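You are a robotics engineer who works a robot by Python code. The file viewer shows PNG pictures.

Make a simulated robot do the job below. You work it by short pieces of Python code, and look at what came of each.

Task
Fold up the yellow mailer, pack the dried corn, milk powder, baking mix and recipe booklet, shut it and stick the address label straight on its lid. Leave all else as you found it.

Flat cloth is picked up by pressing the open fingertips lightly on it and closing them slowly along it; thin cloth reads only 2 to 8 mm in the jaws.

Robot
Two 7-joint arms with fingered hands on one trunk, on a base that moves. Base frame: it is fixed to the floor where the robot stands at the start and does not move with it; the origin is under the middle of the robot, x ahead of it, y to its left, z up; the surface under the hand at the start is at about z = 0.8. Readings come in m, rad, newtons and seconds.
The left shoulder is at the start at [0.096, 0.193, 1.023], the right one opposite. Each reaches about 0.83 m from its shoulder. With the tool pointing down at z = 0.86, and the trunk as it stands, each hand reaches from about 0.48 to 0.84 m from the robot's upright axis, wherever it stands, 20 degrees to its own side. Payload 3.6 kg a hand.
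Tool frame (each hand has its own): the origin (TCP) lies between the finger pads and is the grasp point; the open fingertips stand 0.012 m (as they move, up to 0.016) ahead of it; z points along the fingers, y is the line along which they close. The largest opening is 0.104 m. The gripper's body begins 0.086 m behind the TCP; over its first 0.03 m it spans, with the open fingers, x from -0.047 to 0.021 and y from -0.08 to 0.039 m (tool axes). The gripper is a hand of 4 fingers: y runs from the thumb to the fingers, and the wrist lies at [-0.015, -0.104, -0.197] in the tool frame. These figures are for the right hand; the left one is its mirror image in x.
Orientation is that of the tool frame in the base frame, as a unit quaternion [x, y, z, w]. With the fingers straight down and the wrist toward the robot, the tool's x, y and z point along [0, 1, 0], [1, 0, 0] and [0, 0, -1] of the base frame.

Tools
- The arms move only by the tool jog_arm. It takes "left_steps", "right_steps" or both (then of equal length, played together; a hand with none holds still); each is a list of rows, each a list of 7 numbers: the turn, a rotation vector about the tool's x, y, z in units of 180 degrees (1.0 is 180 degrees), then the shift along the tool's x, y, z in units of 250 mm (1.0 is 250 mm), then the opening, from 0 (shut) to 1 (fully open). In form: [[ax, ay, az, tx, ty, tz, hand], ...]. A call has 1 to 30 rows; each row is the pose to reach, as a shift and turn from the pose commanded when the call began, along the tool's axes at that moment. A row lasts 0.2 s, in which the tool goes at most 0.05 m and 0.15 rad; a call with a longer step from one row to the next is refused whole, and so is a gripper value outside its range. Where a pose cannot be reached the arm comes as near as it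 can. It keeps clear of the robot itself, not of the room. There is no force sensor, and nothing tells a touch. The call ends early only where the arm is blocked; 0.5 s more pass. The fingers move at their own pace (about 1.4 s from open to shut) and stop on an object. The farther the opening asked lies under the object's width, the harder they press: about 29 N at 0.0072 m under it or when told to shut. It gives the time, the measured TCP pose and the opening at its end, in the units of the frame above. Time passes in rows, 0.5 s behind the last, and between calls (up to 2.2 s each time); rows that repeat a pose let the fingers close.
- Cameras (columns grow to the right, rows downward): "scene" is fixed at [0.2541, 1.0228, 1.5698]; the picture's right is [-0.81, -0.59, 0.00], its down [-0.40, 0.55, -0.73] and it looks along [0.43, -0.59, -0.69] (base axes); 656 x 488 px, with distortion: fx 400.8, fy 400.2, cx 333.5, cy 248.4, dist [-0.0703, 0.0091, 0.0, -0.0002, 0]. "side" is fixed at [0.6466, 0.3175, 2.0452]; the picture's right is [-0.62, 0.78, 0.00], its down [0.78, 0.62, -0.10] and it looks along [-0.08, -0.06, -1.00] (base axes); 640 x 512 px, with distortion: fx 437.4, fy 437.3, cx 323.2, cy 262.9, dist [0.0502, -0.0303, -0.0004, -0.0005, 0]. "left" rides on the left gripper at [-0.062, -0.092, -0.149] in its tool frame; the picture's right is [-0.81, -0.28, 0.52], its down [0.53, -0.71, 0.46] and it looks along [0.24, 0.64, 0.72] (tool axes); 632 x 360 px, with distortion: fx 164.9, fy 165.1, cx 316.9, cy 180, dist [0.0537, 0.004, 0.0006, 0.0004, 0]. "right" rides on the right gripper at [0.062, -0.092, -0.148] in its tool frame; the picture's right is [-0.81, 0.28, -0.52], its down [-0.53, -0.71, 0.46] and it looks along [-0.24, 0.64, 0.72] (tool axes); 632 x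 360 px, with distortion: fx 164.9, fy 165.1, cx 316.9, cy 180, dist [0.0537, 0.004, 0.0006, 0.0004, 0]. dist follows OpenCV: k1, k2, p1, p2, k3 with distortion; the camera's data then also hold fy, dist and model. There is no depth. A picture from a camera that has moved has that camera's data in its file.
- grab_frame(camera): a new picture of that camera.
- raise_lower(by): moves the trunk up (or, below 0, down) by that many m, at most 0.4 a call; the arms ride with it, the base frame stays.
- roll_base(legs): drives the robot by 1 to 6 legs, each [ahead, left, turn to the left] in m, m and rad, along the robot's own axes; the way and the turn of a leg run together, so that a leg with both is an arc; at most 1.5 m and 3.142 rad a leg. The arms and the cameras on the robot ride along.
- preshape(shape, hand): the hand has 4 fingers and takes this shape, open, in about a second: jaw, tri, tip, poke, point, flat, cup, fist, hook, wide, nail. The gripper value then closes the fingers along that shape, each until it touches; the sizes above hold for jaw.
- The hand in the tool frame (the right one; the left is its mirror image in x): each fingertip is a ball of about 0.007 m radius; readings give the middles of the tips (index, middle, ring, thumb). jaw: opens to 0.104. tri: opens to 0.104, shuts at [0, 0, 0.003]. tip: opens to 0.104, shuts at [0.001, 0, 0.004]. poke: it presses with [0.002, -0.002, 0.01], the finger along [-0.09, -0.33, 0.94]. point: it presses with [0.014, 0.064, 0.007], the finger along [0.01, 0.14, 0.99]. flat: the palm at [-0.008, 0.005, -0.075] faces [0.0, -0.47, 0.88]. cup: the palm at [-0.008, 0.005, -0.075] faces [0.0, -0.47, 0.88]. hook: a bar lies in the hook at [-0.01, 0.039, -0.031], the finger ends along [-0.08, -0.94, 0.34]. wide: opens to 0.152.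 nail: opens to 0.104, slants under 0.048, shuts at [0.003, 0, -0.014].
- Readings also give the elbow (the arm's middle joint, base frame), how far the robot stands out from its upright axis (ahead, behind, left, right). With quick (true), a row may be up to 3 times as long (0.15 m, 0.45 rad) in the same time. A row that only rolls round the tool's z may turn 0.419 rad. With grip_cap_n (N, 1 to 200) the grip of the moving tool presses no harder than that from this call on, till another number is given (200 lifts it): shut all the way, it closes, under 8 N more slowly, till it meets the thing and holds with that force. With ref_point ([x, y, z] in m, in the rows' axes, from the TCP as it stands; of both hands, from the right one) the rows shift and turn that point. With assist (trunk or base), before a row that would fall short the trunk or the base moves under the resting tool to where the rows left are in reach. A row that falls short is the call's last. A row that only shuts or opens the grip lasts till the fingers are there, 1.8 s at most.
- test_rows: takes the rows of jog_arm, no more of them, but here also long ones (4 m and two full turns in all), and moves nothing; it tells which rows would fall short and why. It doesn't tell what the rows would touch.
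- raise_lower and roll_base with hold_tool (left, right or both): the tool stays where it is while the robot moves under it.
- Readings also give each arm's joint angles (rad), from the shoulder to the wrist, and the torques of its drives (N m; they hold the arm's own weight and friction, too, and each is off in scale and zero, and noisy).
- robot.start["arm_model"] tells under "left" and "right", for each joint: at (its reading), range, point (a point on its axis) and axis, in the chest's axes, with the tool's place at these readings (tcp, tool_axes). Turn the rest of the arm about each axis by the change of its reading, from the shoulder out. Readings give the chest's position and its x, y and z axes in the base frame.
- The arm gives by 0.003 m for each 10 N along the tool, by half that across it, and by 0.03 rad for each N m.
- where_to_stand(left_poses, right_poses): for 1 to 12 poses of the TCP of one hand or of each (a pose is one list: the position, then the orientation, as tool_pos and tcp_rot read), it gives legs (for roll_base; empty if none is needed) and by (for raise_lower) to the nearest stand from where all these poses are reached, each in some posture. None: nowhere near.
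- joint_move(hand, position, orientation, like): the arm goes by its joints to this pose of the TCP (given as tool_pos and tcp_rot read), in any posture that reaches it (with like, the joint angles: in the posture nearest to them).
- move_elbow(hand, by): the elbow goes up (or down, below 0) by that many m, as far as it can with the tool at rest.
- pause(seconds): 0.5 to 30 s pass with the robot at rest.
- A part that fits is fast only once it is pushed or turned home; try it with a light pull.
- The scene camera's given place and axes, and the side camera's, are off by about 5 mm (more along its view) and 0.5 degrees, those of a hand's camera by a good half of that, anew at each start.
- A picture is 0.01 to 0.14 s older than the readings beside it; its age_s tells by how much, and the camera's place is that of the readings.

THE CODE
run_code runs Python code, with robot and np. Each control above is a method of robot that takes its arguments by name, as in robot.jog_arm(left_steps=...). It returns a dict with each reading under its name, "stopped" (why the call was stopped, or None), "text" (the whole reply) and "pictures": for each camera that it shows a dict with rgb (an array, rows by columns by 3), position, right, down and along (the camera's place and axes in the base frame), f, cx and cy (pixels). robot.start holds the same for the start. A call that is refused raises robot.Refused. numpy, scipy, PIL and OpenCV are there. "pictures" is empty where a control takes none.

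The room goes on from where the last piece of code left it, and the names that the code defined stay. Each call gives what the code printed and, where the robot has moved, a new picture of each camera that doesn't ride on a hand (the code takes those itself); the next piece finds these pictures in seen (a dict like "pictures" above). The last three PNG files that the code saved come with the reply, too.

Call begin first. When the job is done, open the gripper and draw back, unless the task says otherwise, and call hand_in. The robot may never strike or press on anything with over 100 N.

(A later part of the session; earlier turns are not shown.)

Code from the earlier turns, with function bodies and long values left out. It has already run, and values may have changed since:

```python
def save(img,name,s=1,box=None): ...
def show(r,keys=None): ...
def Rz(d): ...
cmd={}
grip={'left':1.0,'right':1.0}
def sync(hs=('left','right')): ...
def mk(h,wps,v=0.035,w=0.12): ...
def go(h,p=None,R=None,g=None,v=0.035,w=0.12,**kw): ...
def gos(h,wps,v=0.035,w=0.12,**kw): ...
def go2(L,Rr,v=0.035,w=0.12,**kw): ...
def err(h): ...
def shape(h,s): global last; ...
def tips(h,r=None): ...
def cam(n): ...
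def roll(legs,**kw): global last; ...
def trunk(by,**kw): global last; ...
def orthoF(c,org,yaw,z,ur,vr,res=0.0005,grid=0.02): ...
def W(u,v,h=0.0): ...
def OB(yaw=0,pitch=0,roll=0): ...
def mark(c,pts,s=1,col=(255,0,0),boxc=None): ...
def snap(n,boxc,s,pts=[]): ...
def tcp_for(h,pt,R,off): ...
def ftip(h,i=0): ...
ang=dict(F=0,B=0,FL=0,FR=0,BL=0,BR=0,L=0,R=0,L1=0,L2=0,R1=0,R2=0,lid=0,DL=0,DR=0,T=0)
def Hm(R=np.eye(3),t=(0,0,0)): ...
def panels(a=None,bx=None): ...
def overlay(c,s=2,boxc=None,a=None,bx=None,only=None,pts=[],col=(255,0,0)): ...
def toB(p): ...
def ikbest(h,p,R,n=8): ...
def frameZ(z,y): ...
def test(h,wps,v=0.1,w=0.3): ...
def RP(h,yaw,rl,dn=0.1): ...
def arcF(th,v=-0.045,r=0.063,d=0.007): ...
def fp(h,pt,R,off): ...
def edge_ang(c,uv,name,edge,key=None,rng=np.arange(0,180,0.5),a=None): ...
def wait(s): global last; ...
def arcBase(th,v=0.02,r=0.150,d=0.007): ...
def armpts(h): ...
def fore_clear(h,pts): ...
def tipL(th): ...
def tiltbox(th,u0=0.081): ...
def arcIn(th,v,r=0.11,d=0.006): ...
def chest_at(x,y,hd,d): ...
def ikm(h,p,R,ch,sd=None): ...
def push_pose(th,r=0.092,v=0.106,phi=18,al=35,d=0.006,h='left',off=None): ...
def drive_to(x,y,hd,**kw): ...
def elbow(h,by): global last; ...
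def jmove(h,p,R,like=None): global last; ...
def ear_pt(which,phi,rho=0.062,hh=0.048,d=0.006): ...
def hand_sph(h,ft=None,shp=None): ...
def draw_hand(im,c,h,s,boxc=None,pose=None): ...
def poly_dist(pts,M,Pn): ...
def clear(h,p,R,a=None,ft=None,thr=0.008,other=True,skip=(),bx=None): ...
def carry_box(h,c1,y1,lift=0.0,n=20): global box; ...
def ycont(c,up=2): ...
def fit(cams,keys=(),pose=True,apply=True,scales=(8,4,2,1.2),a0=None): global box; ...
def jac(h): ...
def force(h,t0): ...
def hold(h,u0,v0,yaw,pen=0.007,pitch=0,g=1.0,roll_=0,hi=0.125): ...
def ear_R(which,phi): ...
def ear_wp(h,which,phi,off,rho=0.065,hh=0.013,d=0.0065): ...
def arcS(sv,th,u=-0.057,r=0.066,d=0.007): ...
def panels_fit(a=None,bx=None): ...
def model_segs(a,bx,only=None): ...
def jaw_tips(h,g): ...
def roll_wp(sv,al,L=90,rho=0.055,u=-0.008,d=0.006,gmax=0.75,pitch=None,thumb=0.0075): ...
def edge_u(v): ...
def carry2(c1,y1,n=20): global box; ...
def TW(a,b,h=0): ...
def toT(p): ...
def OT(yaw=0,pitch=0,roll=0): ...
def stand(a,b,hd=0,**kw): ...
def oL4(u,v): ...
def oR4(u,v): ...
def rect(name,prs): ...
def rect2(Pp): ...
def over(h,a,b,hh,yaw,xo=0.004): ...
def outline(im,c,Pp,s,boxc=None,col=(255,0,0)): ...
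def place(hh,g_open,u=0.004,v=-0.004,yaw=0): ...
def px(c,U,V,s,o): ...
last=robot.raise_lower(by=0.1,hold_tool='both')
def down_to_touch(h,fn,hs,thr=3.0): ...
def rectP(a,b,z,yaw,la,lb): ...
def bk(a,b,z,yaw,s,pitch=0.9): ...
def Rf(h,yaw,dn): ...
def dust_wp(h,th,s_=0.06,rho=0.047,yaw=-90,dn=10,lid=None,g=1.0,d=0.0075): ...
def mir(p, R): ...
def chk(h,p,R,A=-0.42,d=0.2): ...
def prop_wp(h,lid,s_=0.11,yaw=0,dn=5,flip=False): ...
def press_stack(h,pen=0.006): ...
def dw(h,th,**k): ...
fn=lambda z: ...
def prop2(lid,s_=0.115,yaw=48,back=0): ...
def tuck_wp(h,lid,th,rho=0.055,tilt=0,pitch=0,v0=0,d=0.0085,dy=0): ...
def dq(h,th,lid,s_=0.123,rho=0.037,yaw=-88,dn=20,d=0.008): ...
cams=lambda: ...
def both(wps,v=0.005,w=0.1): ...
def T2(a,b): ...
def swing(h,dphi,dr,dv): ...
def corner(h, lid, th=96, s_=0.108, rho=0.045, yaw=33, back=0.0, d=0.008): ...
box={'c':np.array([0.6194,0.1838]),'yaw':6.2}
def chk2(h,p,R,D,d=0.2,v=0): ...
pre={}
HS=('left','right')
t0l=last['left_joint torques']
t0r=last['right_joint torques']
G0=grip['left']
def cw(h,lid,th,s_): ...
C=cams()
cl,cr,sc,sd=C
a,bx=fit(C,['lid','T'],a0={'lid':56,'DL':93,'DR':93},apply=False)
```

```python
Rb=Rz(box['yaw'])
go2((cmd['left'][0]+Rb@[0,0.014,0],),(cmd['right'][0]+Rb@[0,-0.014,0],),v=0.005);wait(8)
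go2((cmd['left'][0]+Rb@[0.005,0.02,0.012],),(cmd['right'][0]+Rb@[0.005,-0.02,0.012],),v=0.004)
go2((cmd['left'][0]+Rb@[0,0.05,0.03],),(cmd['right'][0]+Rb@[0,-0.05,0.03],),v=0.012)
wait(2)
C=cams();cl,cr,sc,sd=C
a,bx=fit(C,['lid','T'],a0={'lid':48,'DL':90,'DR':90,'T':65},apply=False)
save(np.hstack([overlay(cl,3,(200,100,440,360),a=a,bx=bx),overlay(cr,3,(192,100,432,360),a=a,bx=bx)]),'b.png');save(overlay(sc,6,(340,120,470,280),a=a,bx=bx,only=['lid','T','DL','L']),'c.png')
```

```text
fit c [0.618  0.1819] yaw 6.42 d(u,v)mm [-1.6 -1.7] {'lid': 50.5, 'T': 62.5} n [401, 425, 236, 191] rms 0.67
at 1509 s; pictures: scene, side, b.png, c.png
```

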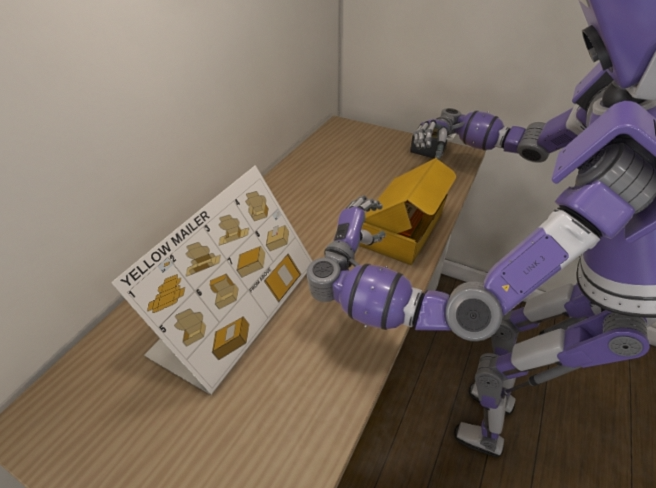

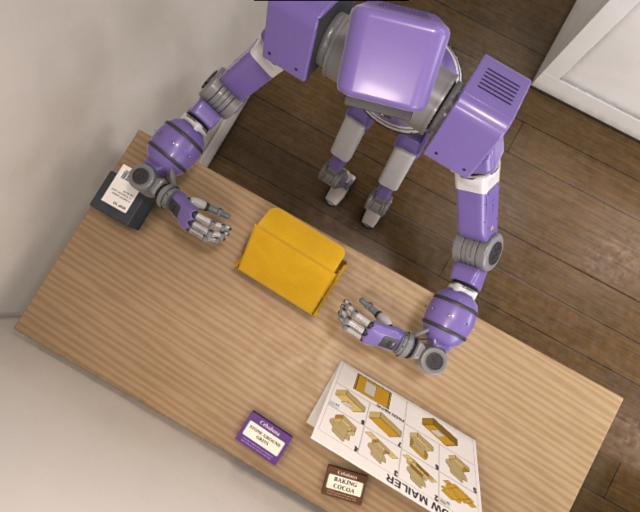

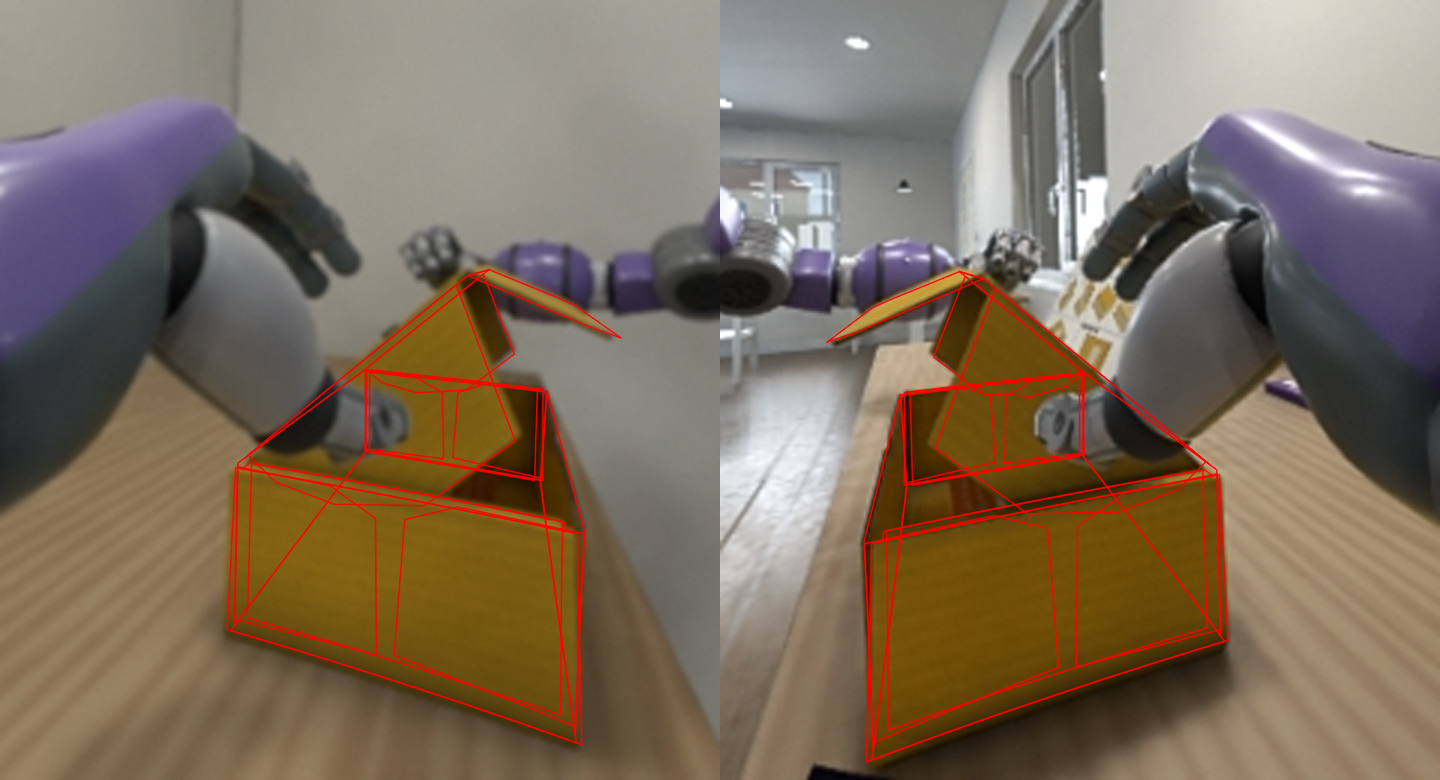

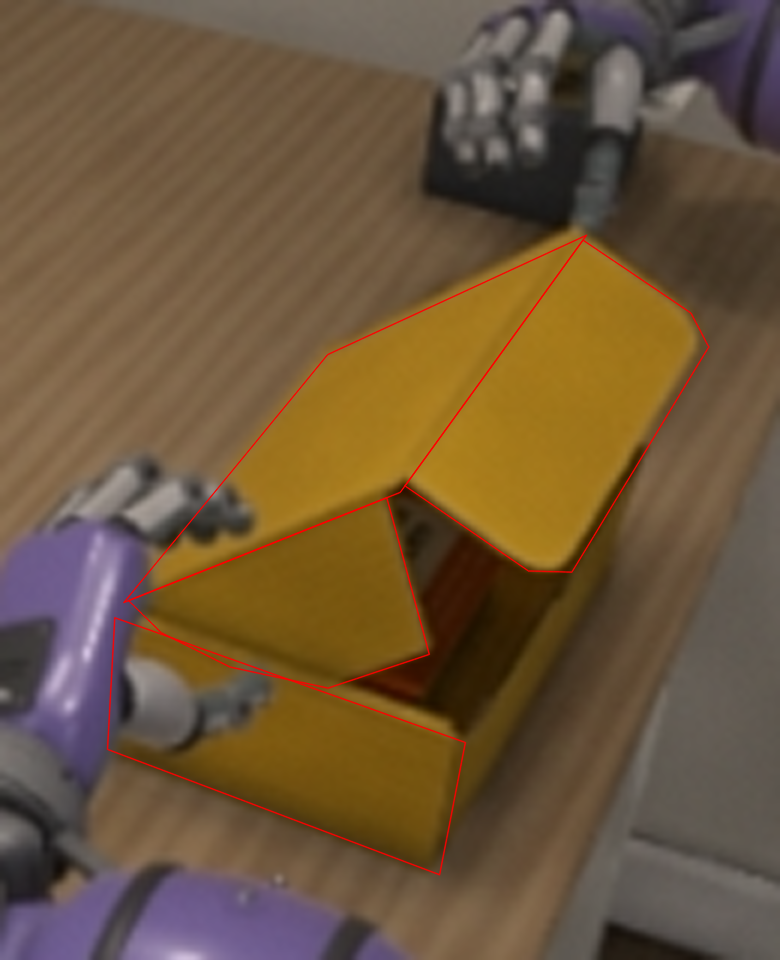

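```python
box={'c':np.array([0.6186,0.1828]),'yaw':6.3};ang.update(lid=50.5,DL=90,DR=90,T=63)
GT=0.52
def tk(lid,th,rho=0.05,v0=0.0,gap=0.0,pitch=None,d=0.008):
    P=panels({'lid':lid,'T':th});A=(P['T'][0]@np.array([rho,v0,-d,1]))[:3];ML=P['lid'][0];es,ev,en=ML[:3,0],ML[:3,1],-ML[:3,2]
    L=2*(0.007+0.052*GT);dn=0.0085+gap-(A-ML[:3,3])@en;ds=-np.sqrt(max(L*L-dn*dn,1e-6));y=(dn*en+ds*es)/L
    z=np.cross(ev,y);z=z if z[2]<0 else -z;R=frameZ(z,y)
    return A-R@np.array([0,-L/2,0.003]),R,GT
def chk3(h,p,R,D,hd=0,d=0.2,v=0):
    sg=1 if h=='left' else -1
    s=W(-D,sg*v,0);ch=chest_at(s[0],s[1],box['yaw']+sg*hd,d)
    return ikm('left',*(mir(p,R) if h=='right' else (p,R)),ch)
for lid,th,gap in [(50.5,50,0.02),(52,75,0.006),(56,107,0),(70,104,0)]:
    p,R,g=tk(lid,th,gap=gap);print(lid,th,np.round(toB(p),3),np.round(Rz(-box['yaw'])@R[:,2],2),[chk3('left',p,R,D,hd)[0] for D,hd in [(0.47,0),(0.52,0),(0.52,15),(0.56,15)]],clear('left',p,R,a={'lid':lid,'T':th},ft=jaw_tips('left',GT),other=False))
for yaw,pt in [(90,30),(70,30),(60,40)]:
    R=OB(yaw,pt);p=W(0.093,-0.075,0.045)-R@np.array([0.006,0.007,0.004]);print(yaw,pt,[chk3('right',p,R,D,hd)[0] for D,hd in [(0.47,0),(0.52,0),(0.52,15),(0.56,15)]],clear('right',p,R,ft=jaw_tips('right',0),other=False))
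```

```text
50.5 50 [-0.056 -0.     0.203] [ 0.4  -0.   -0.92] [0.09, 0.23, 0.3, 0.42] ['T-tip3 2']
52 75 [-0.053 -0.     0.177] [ 0.39  0.   -0.92] [0.13, 0.27, 0.37, 0.46] ['lid-tip0 8', 'T-tip3 2']
56 107 [-0.039 -0.     0.146] [ 0.4   0.   -0.92] [0.21, 0.35, 0.49, 0.56] ['lid-tip0 2', 'T-tip3 2']
70 104 [-0.053 -0.     0.115] [ 0.62 -0.   -0.79] [0.28, 0.39, 0.55, 0.6] ['F-tip3 8', 'lid-tip0 2', 'T-tip3 2']
90 30 [0.54, -0.33, 0.44, -0.29] ['B-f0 1', 'lid-f0 1', 'BR-thumb 4', 'R-thumb 5']
70 30 [0.89, 0.77, 1.09, 0.82] ['B-thumb -6', 'lid-f0 1', 'BR-thumb -7', 'R-thumb -3', 'R1-thumb 2', 'R2-thumb -5']
60 40 [1.15, 0.95, 1.22, 0.98] ['B-thumb -8', 'lid-f0 -2', 'BR-thumb -5', 'R-thumb -3', 'R1-thenar 2', 'R2-thumb -8', 'DR-knuckle 7']
at 1509 s; pictures: none, as the robot has not moved
```

```python
def brace(yaw=-112,dn=25,g=0.6,gap=0.0,v0=-0.095,h0=0.05):
    R=Rf('right',yaw,dn);ub=0.081+h0*np.cos(np.radians(ang['B']))
    return W(ub+0.008+gap,v0,h0)-R@np.array([-0.011,0.007+0.052*g,0.004]),R,g
for yaw,dn,g in [(-112,25,0.7),(-120,25,0.7),(-120,30,0.8),(-125,25,0.6)]:
    p,R,g=brace(yaw,dn,g);print(yaw,dn,g,[chk3('right',p,R,D,hd)[0] for D,hd in [(0.47,0),(0.50,15),(0.52,15)]],clear('right',p,R,ft=jaw_tips('right',g),other=False,thr=0.01),np.round(toB(p+R@[-0.015,-0.104,-0.197]),3))
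```

```text
-112 25 0.7 [0.85, 0.88, 0.86] ['B-tip0 -2', 'lid-f0 5', 'BR-tip3 -4', 'R-tip3 -5', 'R1-thumb 8', 'R2-tip3 0', 'DR-tip3 6'] [ 0.023 -0.321  0.131]
-120 25 0.7 [0.66, 0.72, 0.7] ['B-tip0 -3', 'lid-f0 6', 'BR-tip3 7', 'R-tip3 3'] [ 0.055 -0.328  0.131]
-120 30 0.8 [0.72, 0.77, 0.73] ['B-tip0 -3', 'lid-f0 4', 'R-tip3 8'] [ 0.047 -0.324  0.147]
-125 25 0.6 [0.62, 0.71, 0.51] ['B-tip0 -3', 'lid-f0 7', 'BR-tip3 7', 'R-tip3 4'] [ 0.08  -0.327  0.131]
at 1509 s; pictures: none, as the robot has not moved
```

```python
pb,Rbr,gb=brace(-120,30,0.8,gap=0.007)
go2((W(-0.04,0.17,0.24),OB(-55,20),GT),(pb+Rb@[0.02,-0.06,0.07],Rbr,gb),v=0.025)
s=W(-0.51,0,0);drive_to(s[0],s[1],box['yaw']+15,hold_tool='both');sync(['left','right']);grip['left']=GT;grip['right']=gb;show(last)
p0,R0_,_=tk(50.5,50,gap=0.02)
test('right',[(pb+Rb@[0.012,-0.012,0.0],Rbr,gb),(pb,Rbr,gb)])
test('left',[(p0+[0,0,0.03],R0_,GT),(p0,R0_,GT),tk(52,75,gap=0.006),tk(56,107),tk(70,104)])
for x in mk('right',[(pb+Rb@[0.012,-0.012,0.0],Rbr,gb),(pb,Rbr,gb)],0.01):
    c=clear('right',x[0],x[1],thr=0.006)
    if c:print(np.round(toB(x[0]),3),c)
```

```text
base [0.1136, 0.1274, 0.38] None
left [0.5592 0.3507 1.0464] [0.92  0.35  0.058 0.164] w 0.0533 q [ 1.23  0.65 -0.61  1.89  1.46 -1.18 -0.38] elb [0.22 0.57 1.06]
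right [0.7128 0.0189 0.9378] [ 0.39   0.774  0.224 -0.445] w 0.0809 q [ 0.96  0.86 -0.29  0.99  2.04 -1.38 -0.3 ] elb [ 0.45 -0.2   1.06]
chest [0.1487, 0.1419, 1.2252] 23.4 trav [-0.448, 0.088] base [0.1136, 0.1274, 0.38] stop None
2 every row is in reach
right fingertips at the last pose, as now bent (base frame): [[0.72, 0.106, 0.87], [0.725, 0.099, 0.855], [0.733, 0.091, 0.844], [0.644, 0.046, 0.866]]
8 every row is in reach
left fingertips at the last pose, as now bent (base frame): [[0.597, 0.174, 0.938], [0.595, 0.191, 0.938], [0.59, 0.207, 0.941], [0.542, 0.174, 0.897]]
[ 0.055 -0.118  0.062] ['B-tip0 4']
at 1515 s; pictures: scene, side
```

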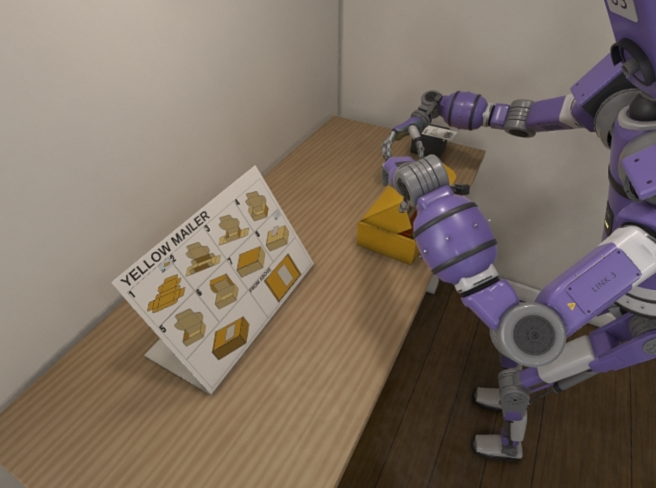

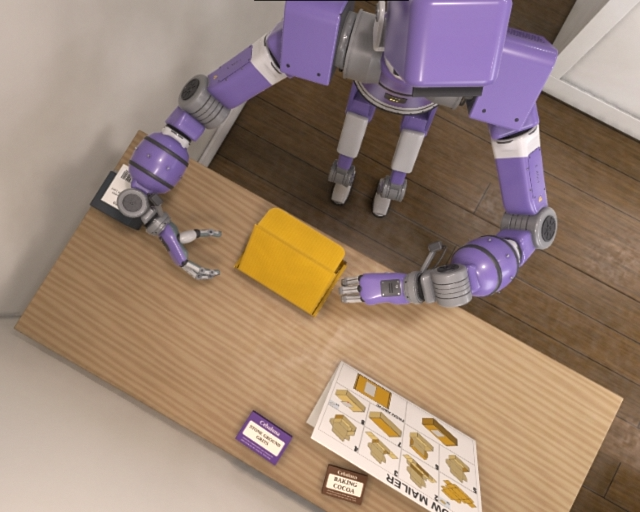

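```python
V0=-0.015
gos('right',[(pb+Rb@[0.012,-0.012,0.0],Rbr,gb),(pb,Rbr,gb)],v=0.012);print(err('right'))
p0,R0_,_=tk(50.5,50,gap=0.02,v0=V0)
go('left',p0+[0,0,0.035],R0_,GT,v=0.025);go('left',p0,v=0.012);print(err('left'),last['left_fingertips']);show(last)
t0l=last['left_joint torques'];t0r=last['right_joint torques']
gos('left',[tk(l,th,gap=gp,v0=V0) for l,th,gp in ((51,64,0.012),(52,78,0.006),(54,92,0.002),(56,108,0))],v=0.005)
print(err('left'),force('left',t0l),err('right'),force('right',t0r),np.round(toB(tips('left')),4))
C=cams();cl,cr,sc,sd=C
a,bx=fit(C,['lid','T'],a0={'lid':56,'T':103},apply=False)
save(overlay(cr,4,(170,100,400,330),a=a,bx=bx),'a.png');save(overlay(cl,3,(220,80,500,330),a=a,bx=bx),'b.png');save(overlay(sc,6,(340,120,470,280),a=a,bx=bx,only=['lid','T','DL','L']),'c.png')
```

```text
(array([-0.8, -0.3, -1.9]), array([-0.2, -0.1,  0.1]))
(array([ 1. , -0.4, -1.4]), array([ 0.2, -0. ,  0.1])) [[-0.0068, 0.0336, 0.0038], [0.0106, 0.0352, 0.0041], [0.0272, 0.0338, 0.0], [0.0001, -0.0356, 0.0026]]
left [0.5657 0.1614 1.007 ] [0.653 0.73  0.153 0.134] w 0.0533 q [ 1.16  0.03 -1.21  2.11 -0.17 -1.76  0.98] elb [0.31 0.39 1.  ]
right [0.6852 0.0719 0.8652] [ 0.39   0.774  0.223 -0.446] w 0.0809 q [ 0.84  0.74 -0.3   1.04  1.98 -1.24 -0.35] elb [ 0.43 -0.17  1.02]
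chest [0.1488, 0.142, 1.2252] 23.4 trav [-0.448, 0.088] base [0.1136, 0.1274, 0.38] stop None
(array([ 1.2, -0.3,  0.8]), array([-0.1,  0.1,  0.1])) [ 3.4 -0.8 -2.1] (array([-0.6,  1.3, -0.2]), array([-0.1,  0. ,  0.2])) [-2.2  0.7 -0.6] [[-0.0042 -0.0222  0.156 ]
 [-0.0026 -0.0048  0.1563]
 [-0.0056  0.0118  0.1595]
 [-0.0683 -0.0152  0.1291]]
fit c [0.6235 0.1796] yaw 7.22 d(u,v)mm [ 4.5 -3.8] {'lid': 58.0, 'T': 99.6} n [735, 353, 206, 177] rms 0.69
at 1523 s; pictures: scene, side, a.png, b.png, c.png
```

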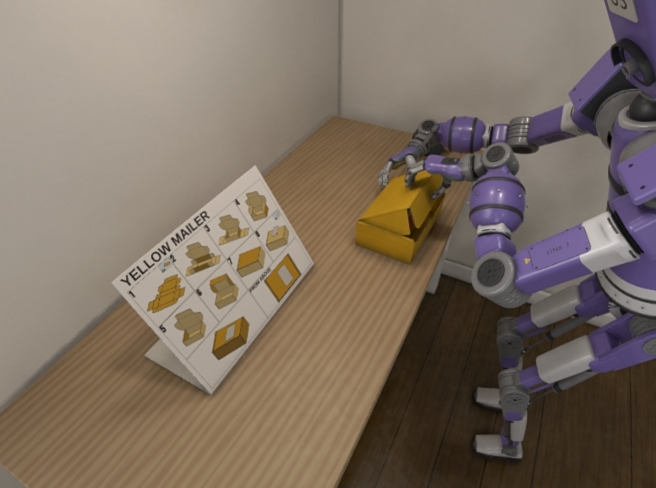

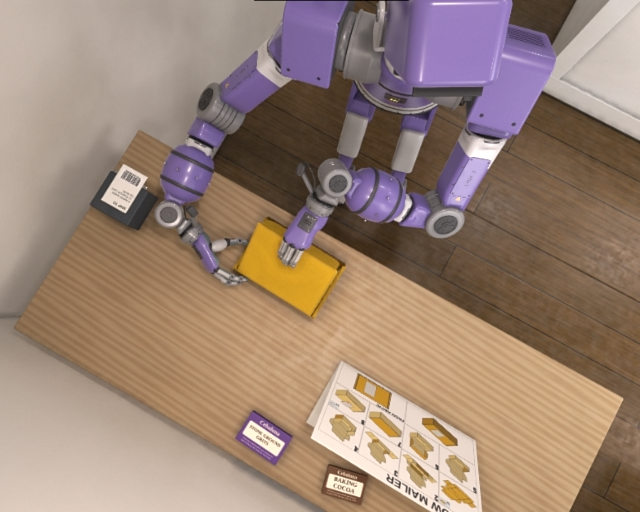

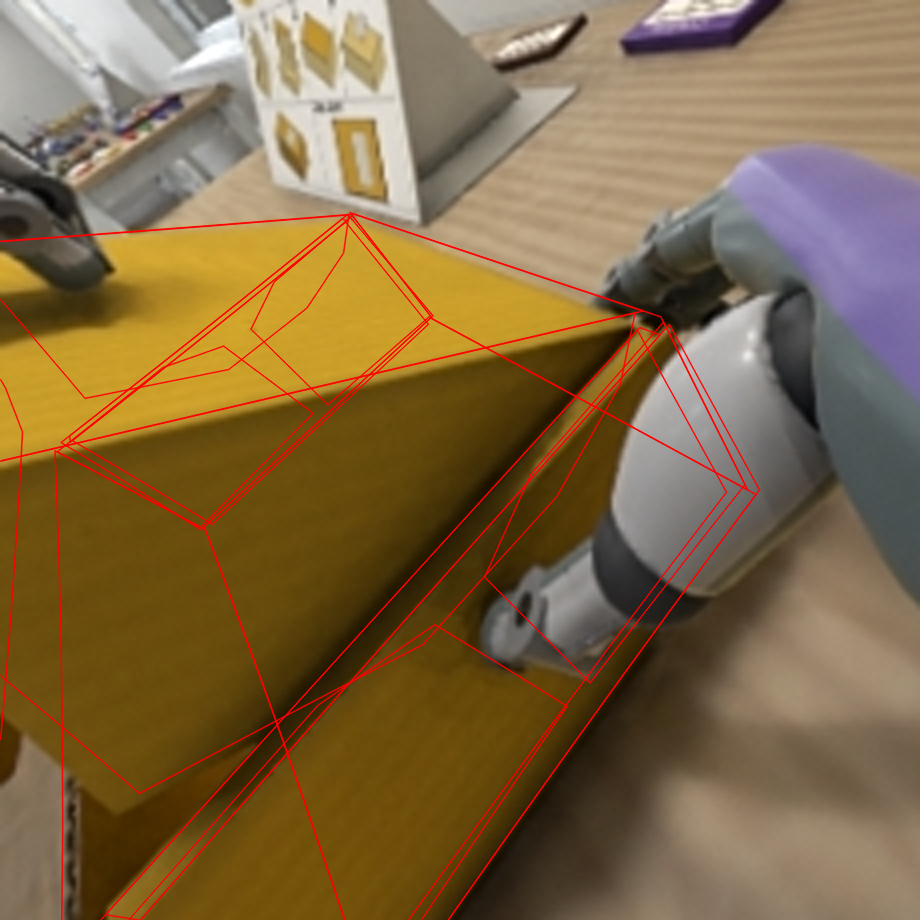

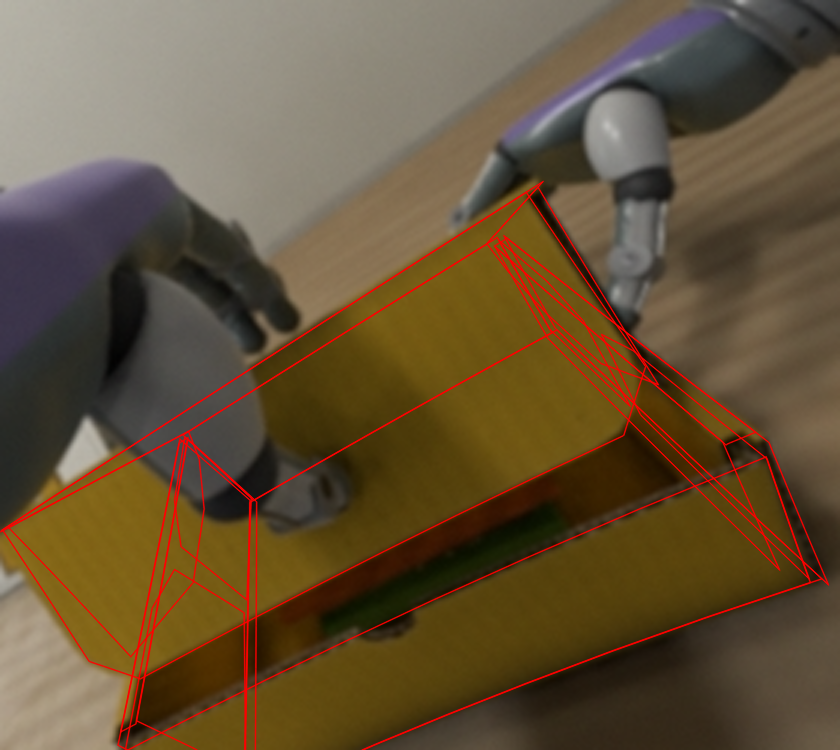

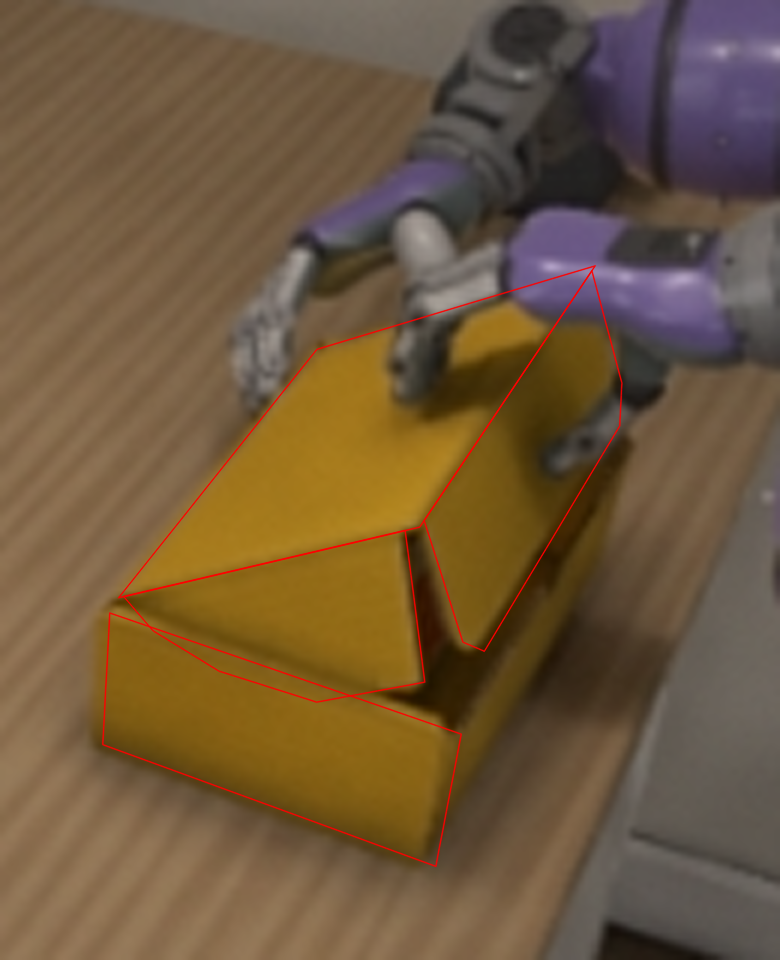

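```python
box={'c':np.array([0.6232,0.1815]),'yaw':6.8}
gos('left',[tk(l,th,v0=V0,rho=0.049) for l,th in ((58,108),(62,108),(66.5,108))],v=0.005)
print(err('left'),force('left',t0l),err('right'),force('right',t0r),np.round(toB(tips('left')),4))
C=cams();cl,cr,sc,sd=C
a,bx=fit(C,['lid'],a0={'lid':66,'T':104},apply=False)
save(cr['rgb'],'a.png',3,(40,60,400,360));save(cl['rgb'],'b.png',4,(220,100,500,330));save(sc['rgb'],'c.png',6,(340,120,470,280))
```

```text
(array([ 1.5, -1.4,  0.4]), array([ 0.1,  0.1, -0.4])) [ 0.7 -0.8 -1. ] (array([-0.5,  1.4, -0.2]), array([-0.1,  0. ,  0.1])) [-3.   0.9 -1. ] [[-0.0151 -0.0235  0.1377]
 [-0.0134 -0.0062  0.1383]
 [-0.0167  0.0105  0.141 ]
 [-0.073  -0.0164  0.1013]]
fit c [0.6233 0.1797] yaw 7.07 d(u,v)mm [-0.1 -1.8] {'lid': 66.4} n [717, 394, 178, 176] rms 0.74
at 1525 s; pictures: scene, side, a.png, b.png, c.png
```

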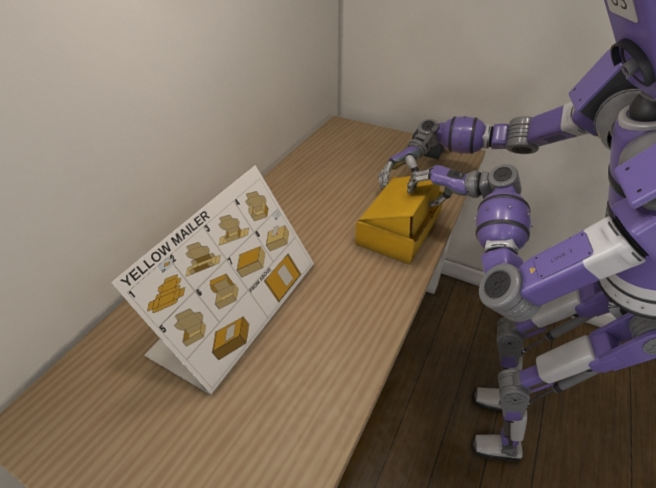

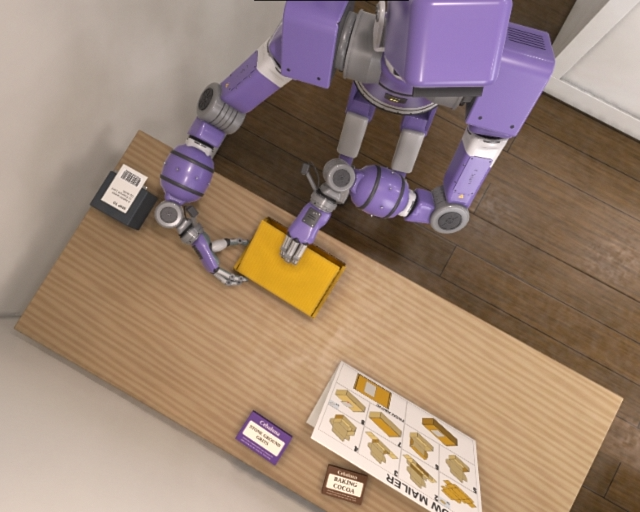

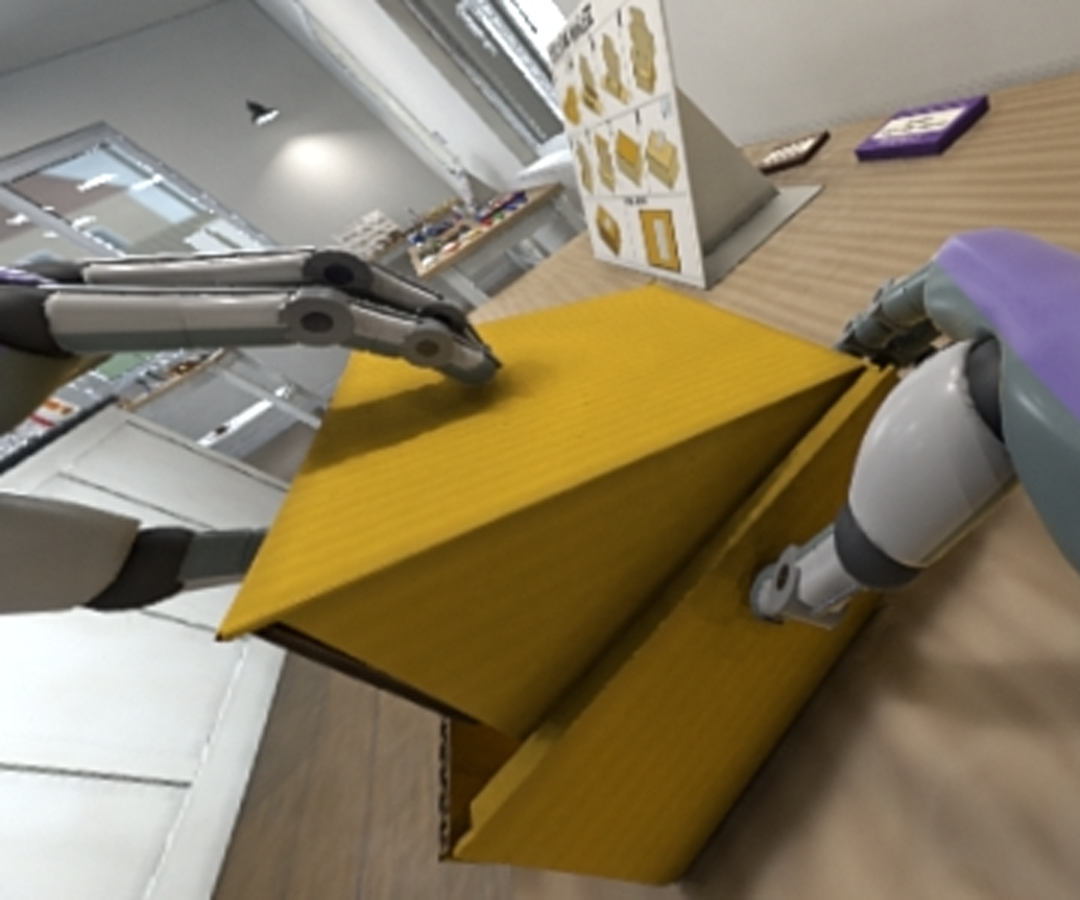

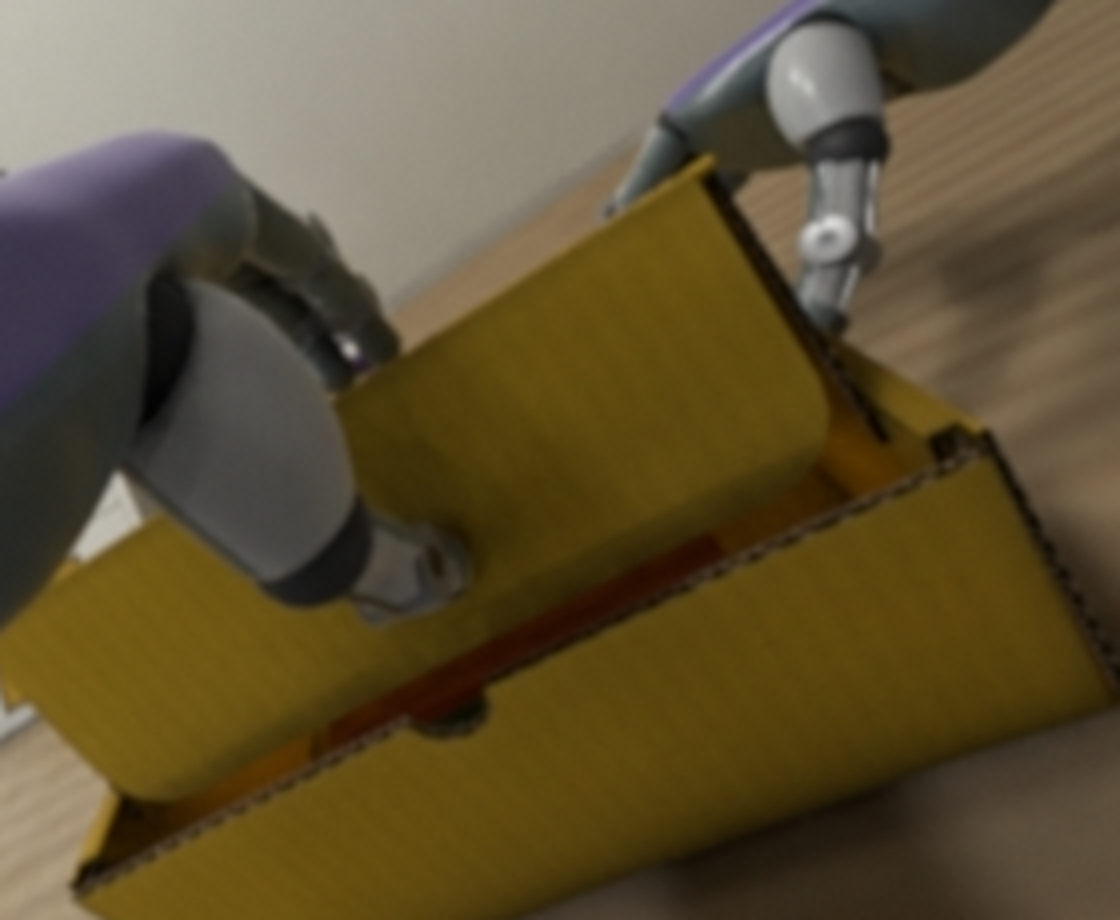

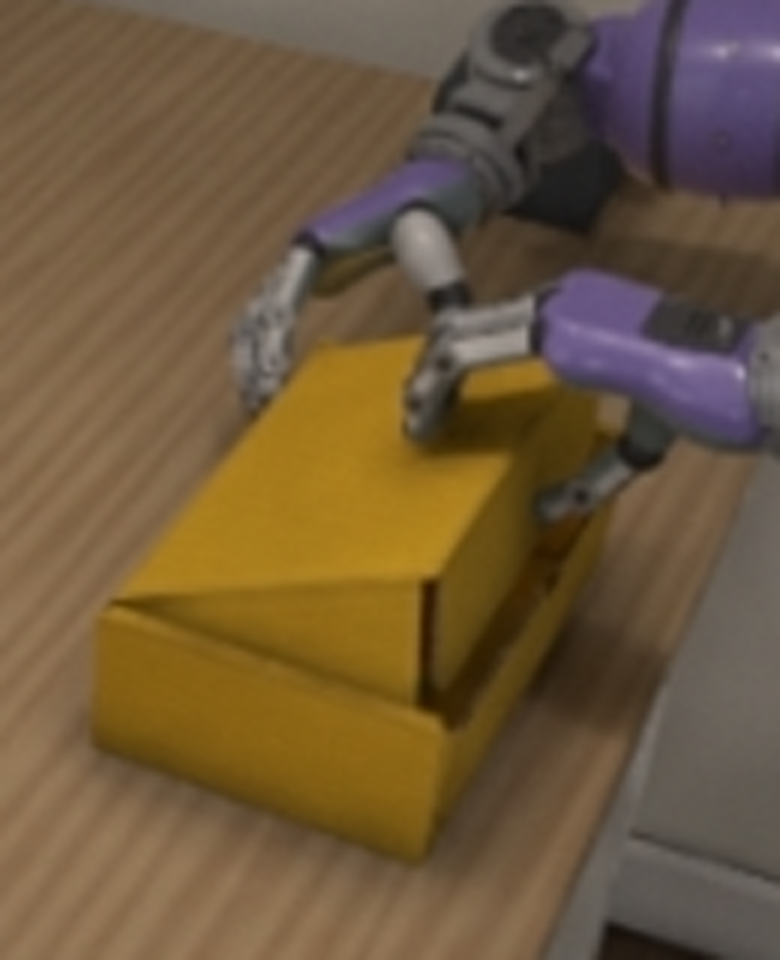

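```python
go('left',*tk(70,104,v0=V0,rho=0.048),v=0.005)
def onlid(lid,s_,pitch,g,v0=V0,gap=0.0):
    ML=panels({'lid':lid})['lid'][0];pt=(ML@np.array([s_,v0,-0.0085-gap,1]))[:3];R=OB(0,pitch)
    return pt-R@np.array([0,0.007+0.052*g,0.004]),R,g
p,R=cmd['left'];q=np.linalg.inv(panels({'lid':70})['lid'][0])@np.r_[p+R@np.array([0,0.007+0.052*GT,0.004]),1];print(q)
sF=q[0]
ws=[onlid(70.5,sF,28,0.6),onlid(71,sF,18,0.75),onlid(72,sF,12,0.85)]
for w_ in ws: print(clear('left',w_[0],w_[1],a={'lid':71,'T':99},ft=jaw_tips('left',w_[2]),other=False))
gos('left',ws,v=0.008)
C=cams();cl,cr,sc,sd=C;save(cl['rgb'],'a.png',3,(220,100,500,330))
gos('left',[onlid(l,sF+ds,12,0.85) for l,ds in ((78,0.002),(84,0.004),(88,0.005))],v=0.004)
print(err('left'),force('left',t0l),np.round(toB(tips('left')),4))
C=cams();cl,cr,sc,sd=C
save(cl['rgb'],'b.png',4,(220,100,500,330));save(sc['rgb'],'c.png',6,(340,120,470,280))
```

```text
[ 0.11709989 -0.015      -0.0079534   1.        ]
['lid-tip0 3']
['lid-tip0 2']
['lid-tip0 0']
(array([ 1.5, -1.1,  0.8]), array([-0. , -0.5, -0. ])) [-3.6  0.4 -0.6] [[-0.0361 -0.023   0.0984]
 [-0.036  -0.0056  0.0992]
 [-0.0362  0.0107  0.1032]
 [-0.1377 -0.0165  0.0774]]
at 1530 s; pictures: scene, side, a.png, b.png, c.png
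```

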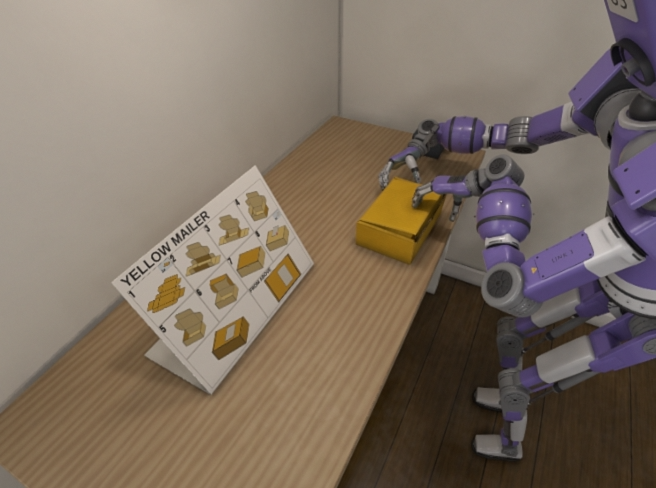

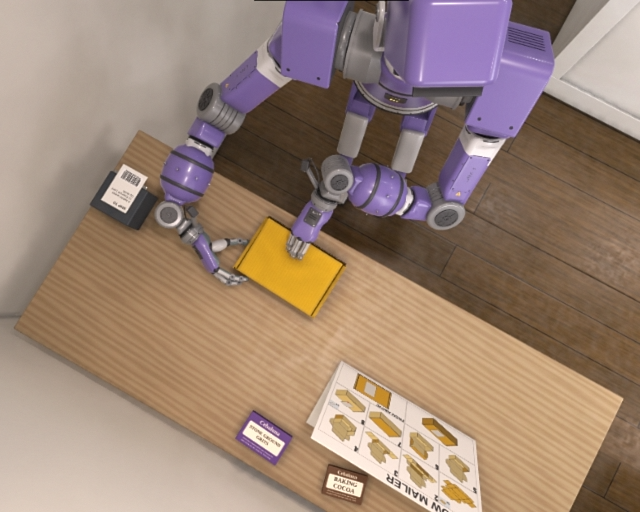

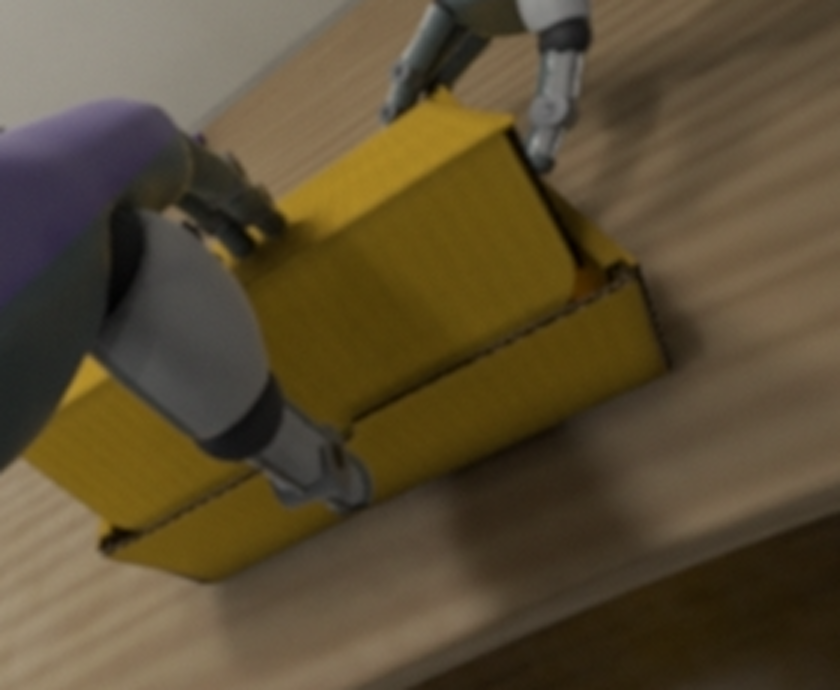

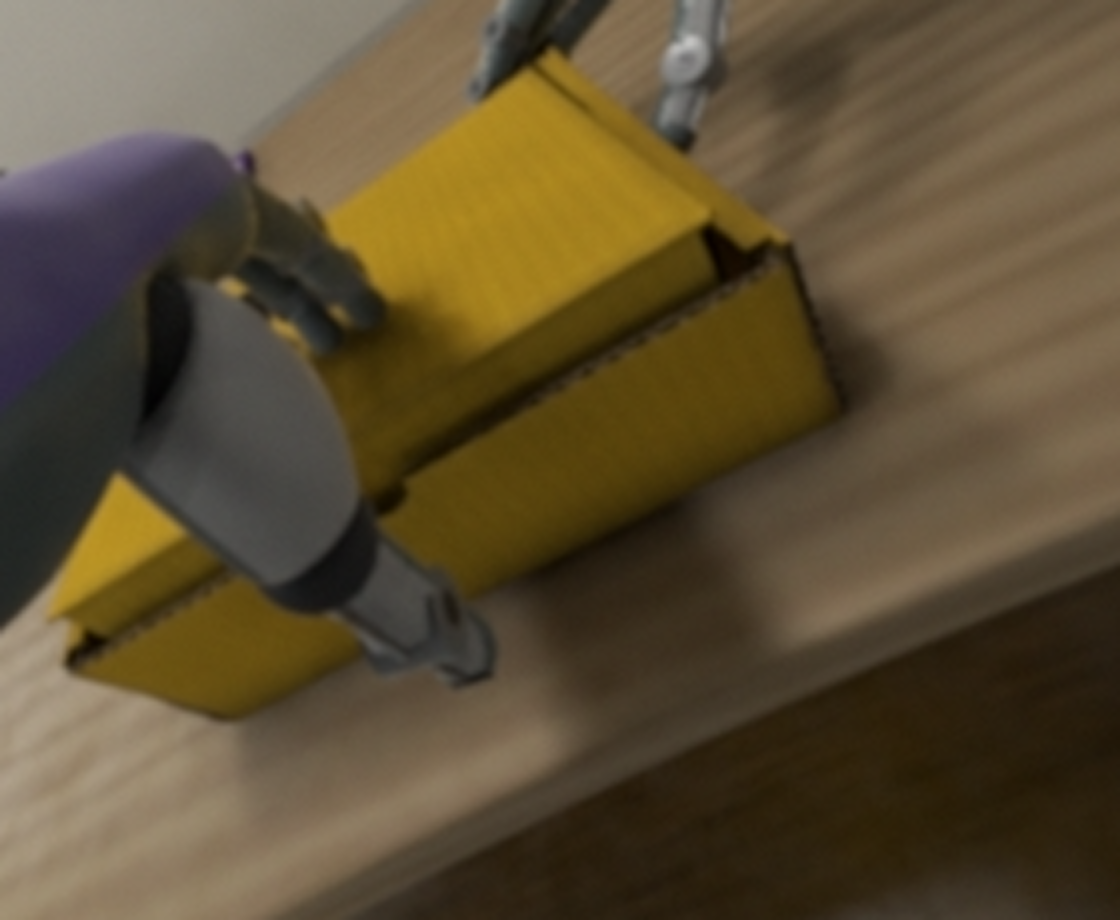

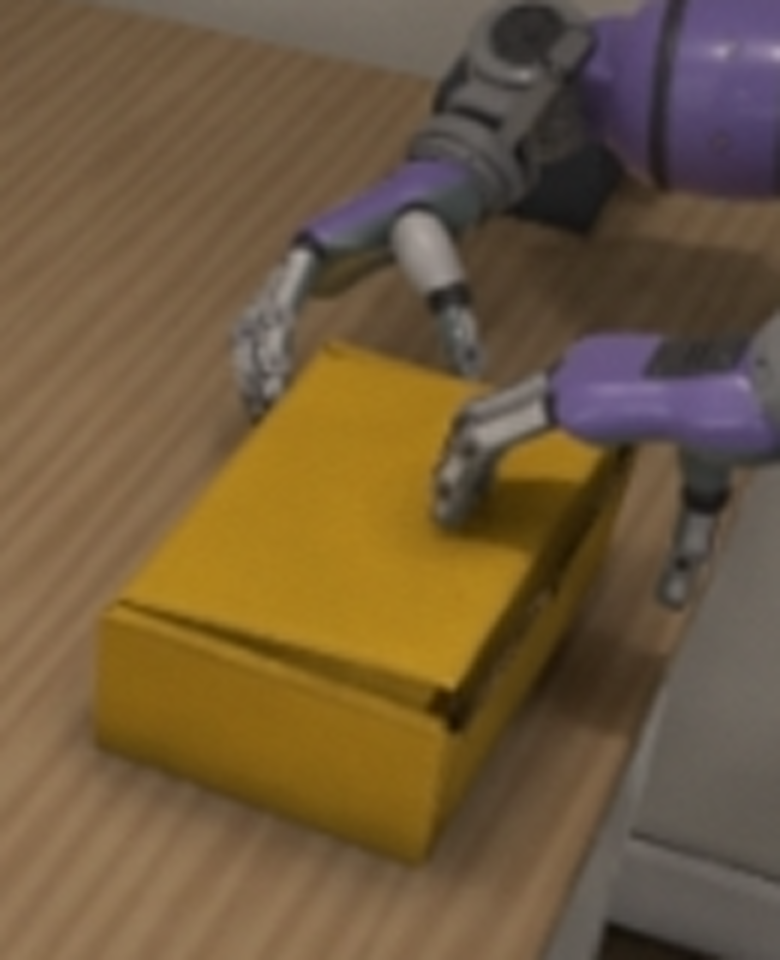

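```python
t1=last['left_joint torques']
for l in (90,92,93.5,95,96.5):
    go('left',*onlid(l,sF+0.005,12,0.85),v=0.003);f=force('left',t1);print(l,err('left')[0],f,np.round(toB(tips('left'))[:2,2],4))
    if f[2]<-7:break
C=cams();cl,cr,sc,sd=C
save(cr['rgb'],'a.png',3,(40,60,400,360));save(cl['rgb'],'b.png',4,(220,100,500,330));save(sc['rgb'],'c.png',6,(340,120,470,280))
```

```text
90 [ 1.  -0.1  0.7] [-0.8 -1.1 -1.1] [0.0941 0.0954]
92 [ 0.9 -0.8  2.3] [ 0.6 -1.5 -2. ] [0.0914 0.0922]
93.5 [ 2.3 -1.2  0.9] [-1.2 -0.2 -0.7] [0.0868 0.0876]
95 [ 2.  -0.   0.9] [-0.3 -0.7 -1.1] [0.0835 0.0843]
96.5 [ 1.8 -2.1  2.1] [ 2.2 -1.5 -4.2] [0.0816 0.0842]
at 1534 s; pictures: scene, side, a.png, b.png, c.png
```

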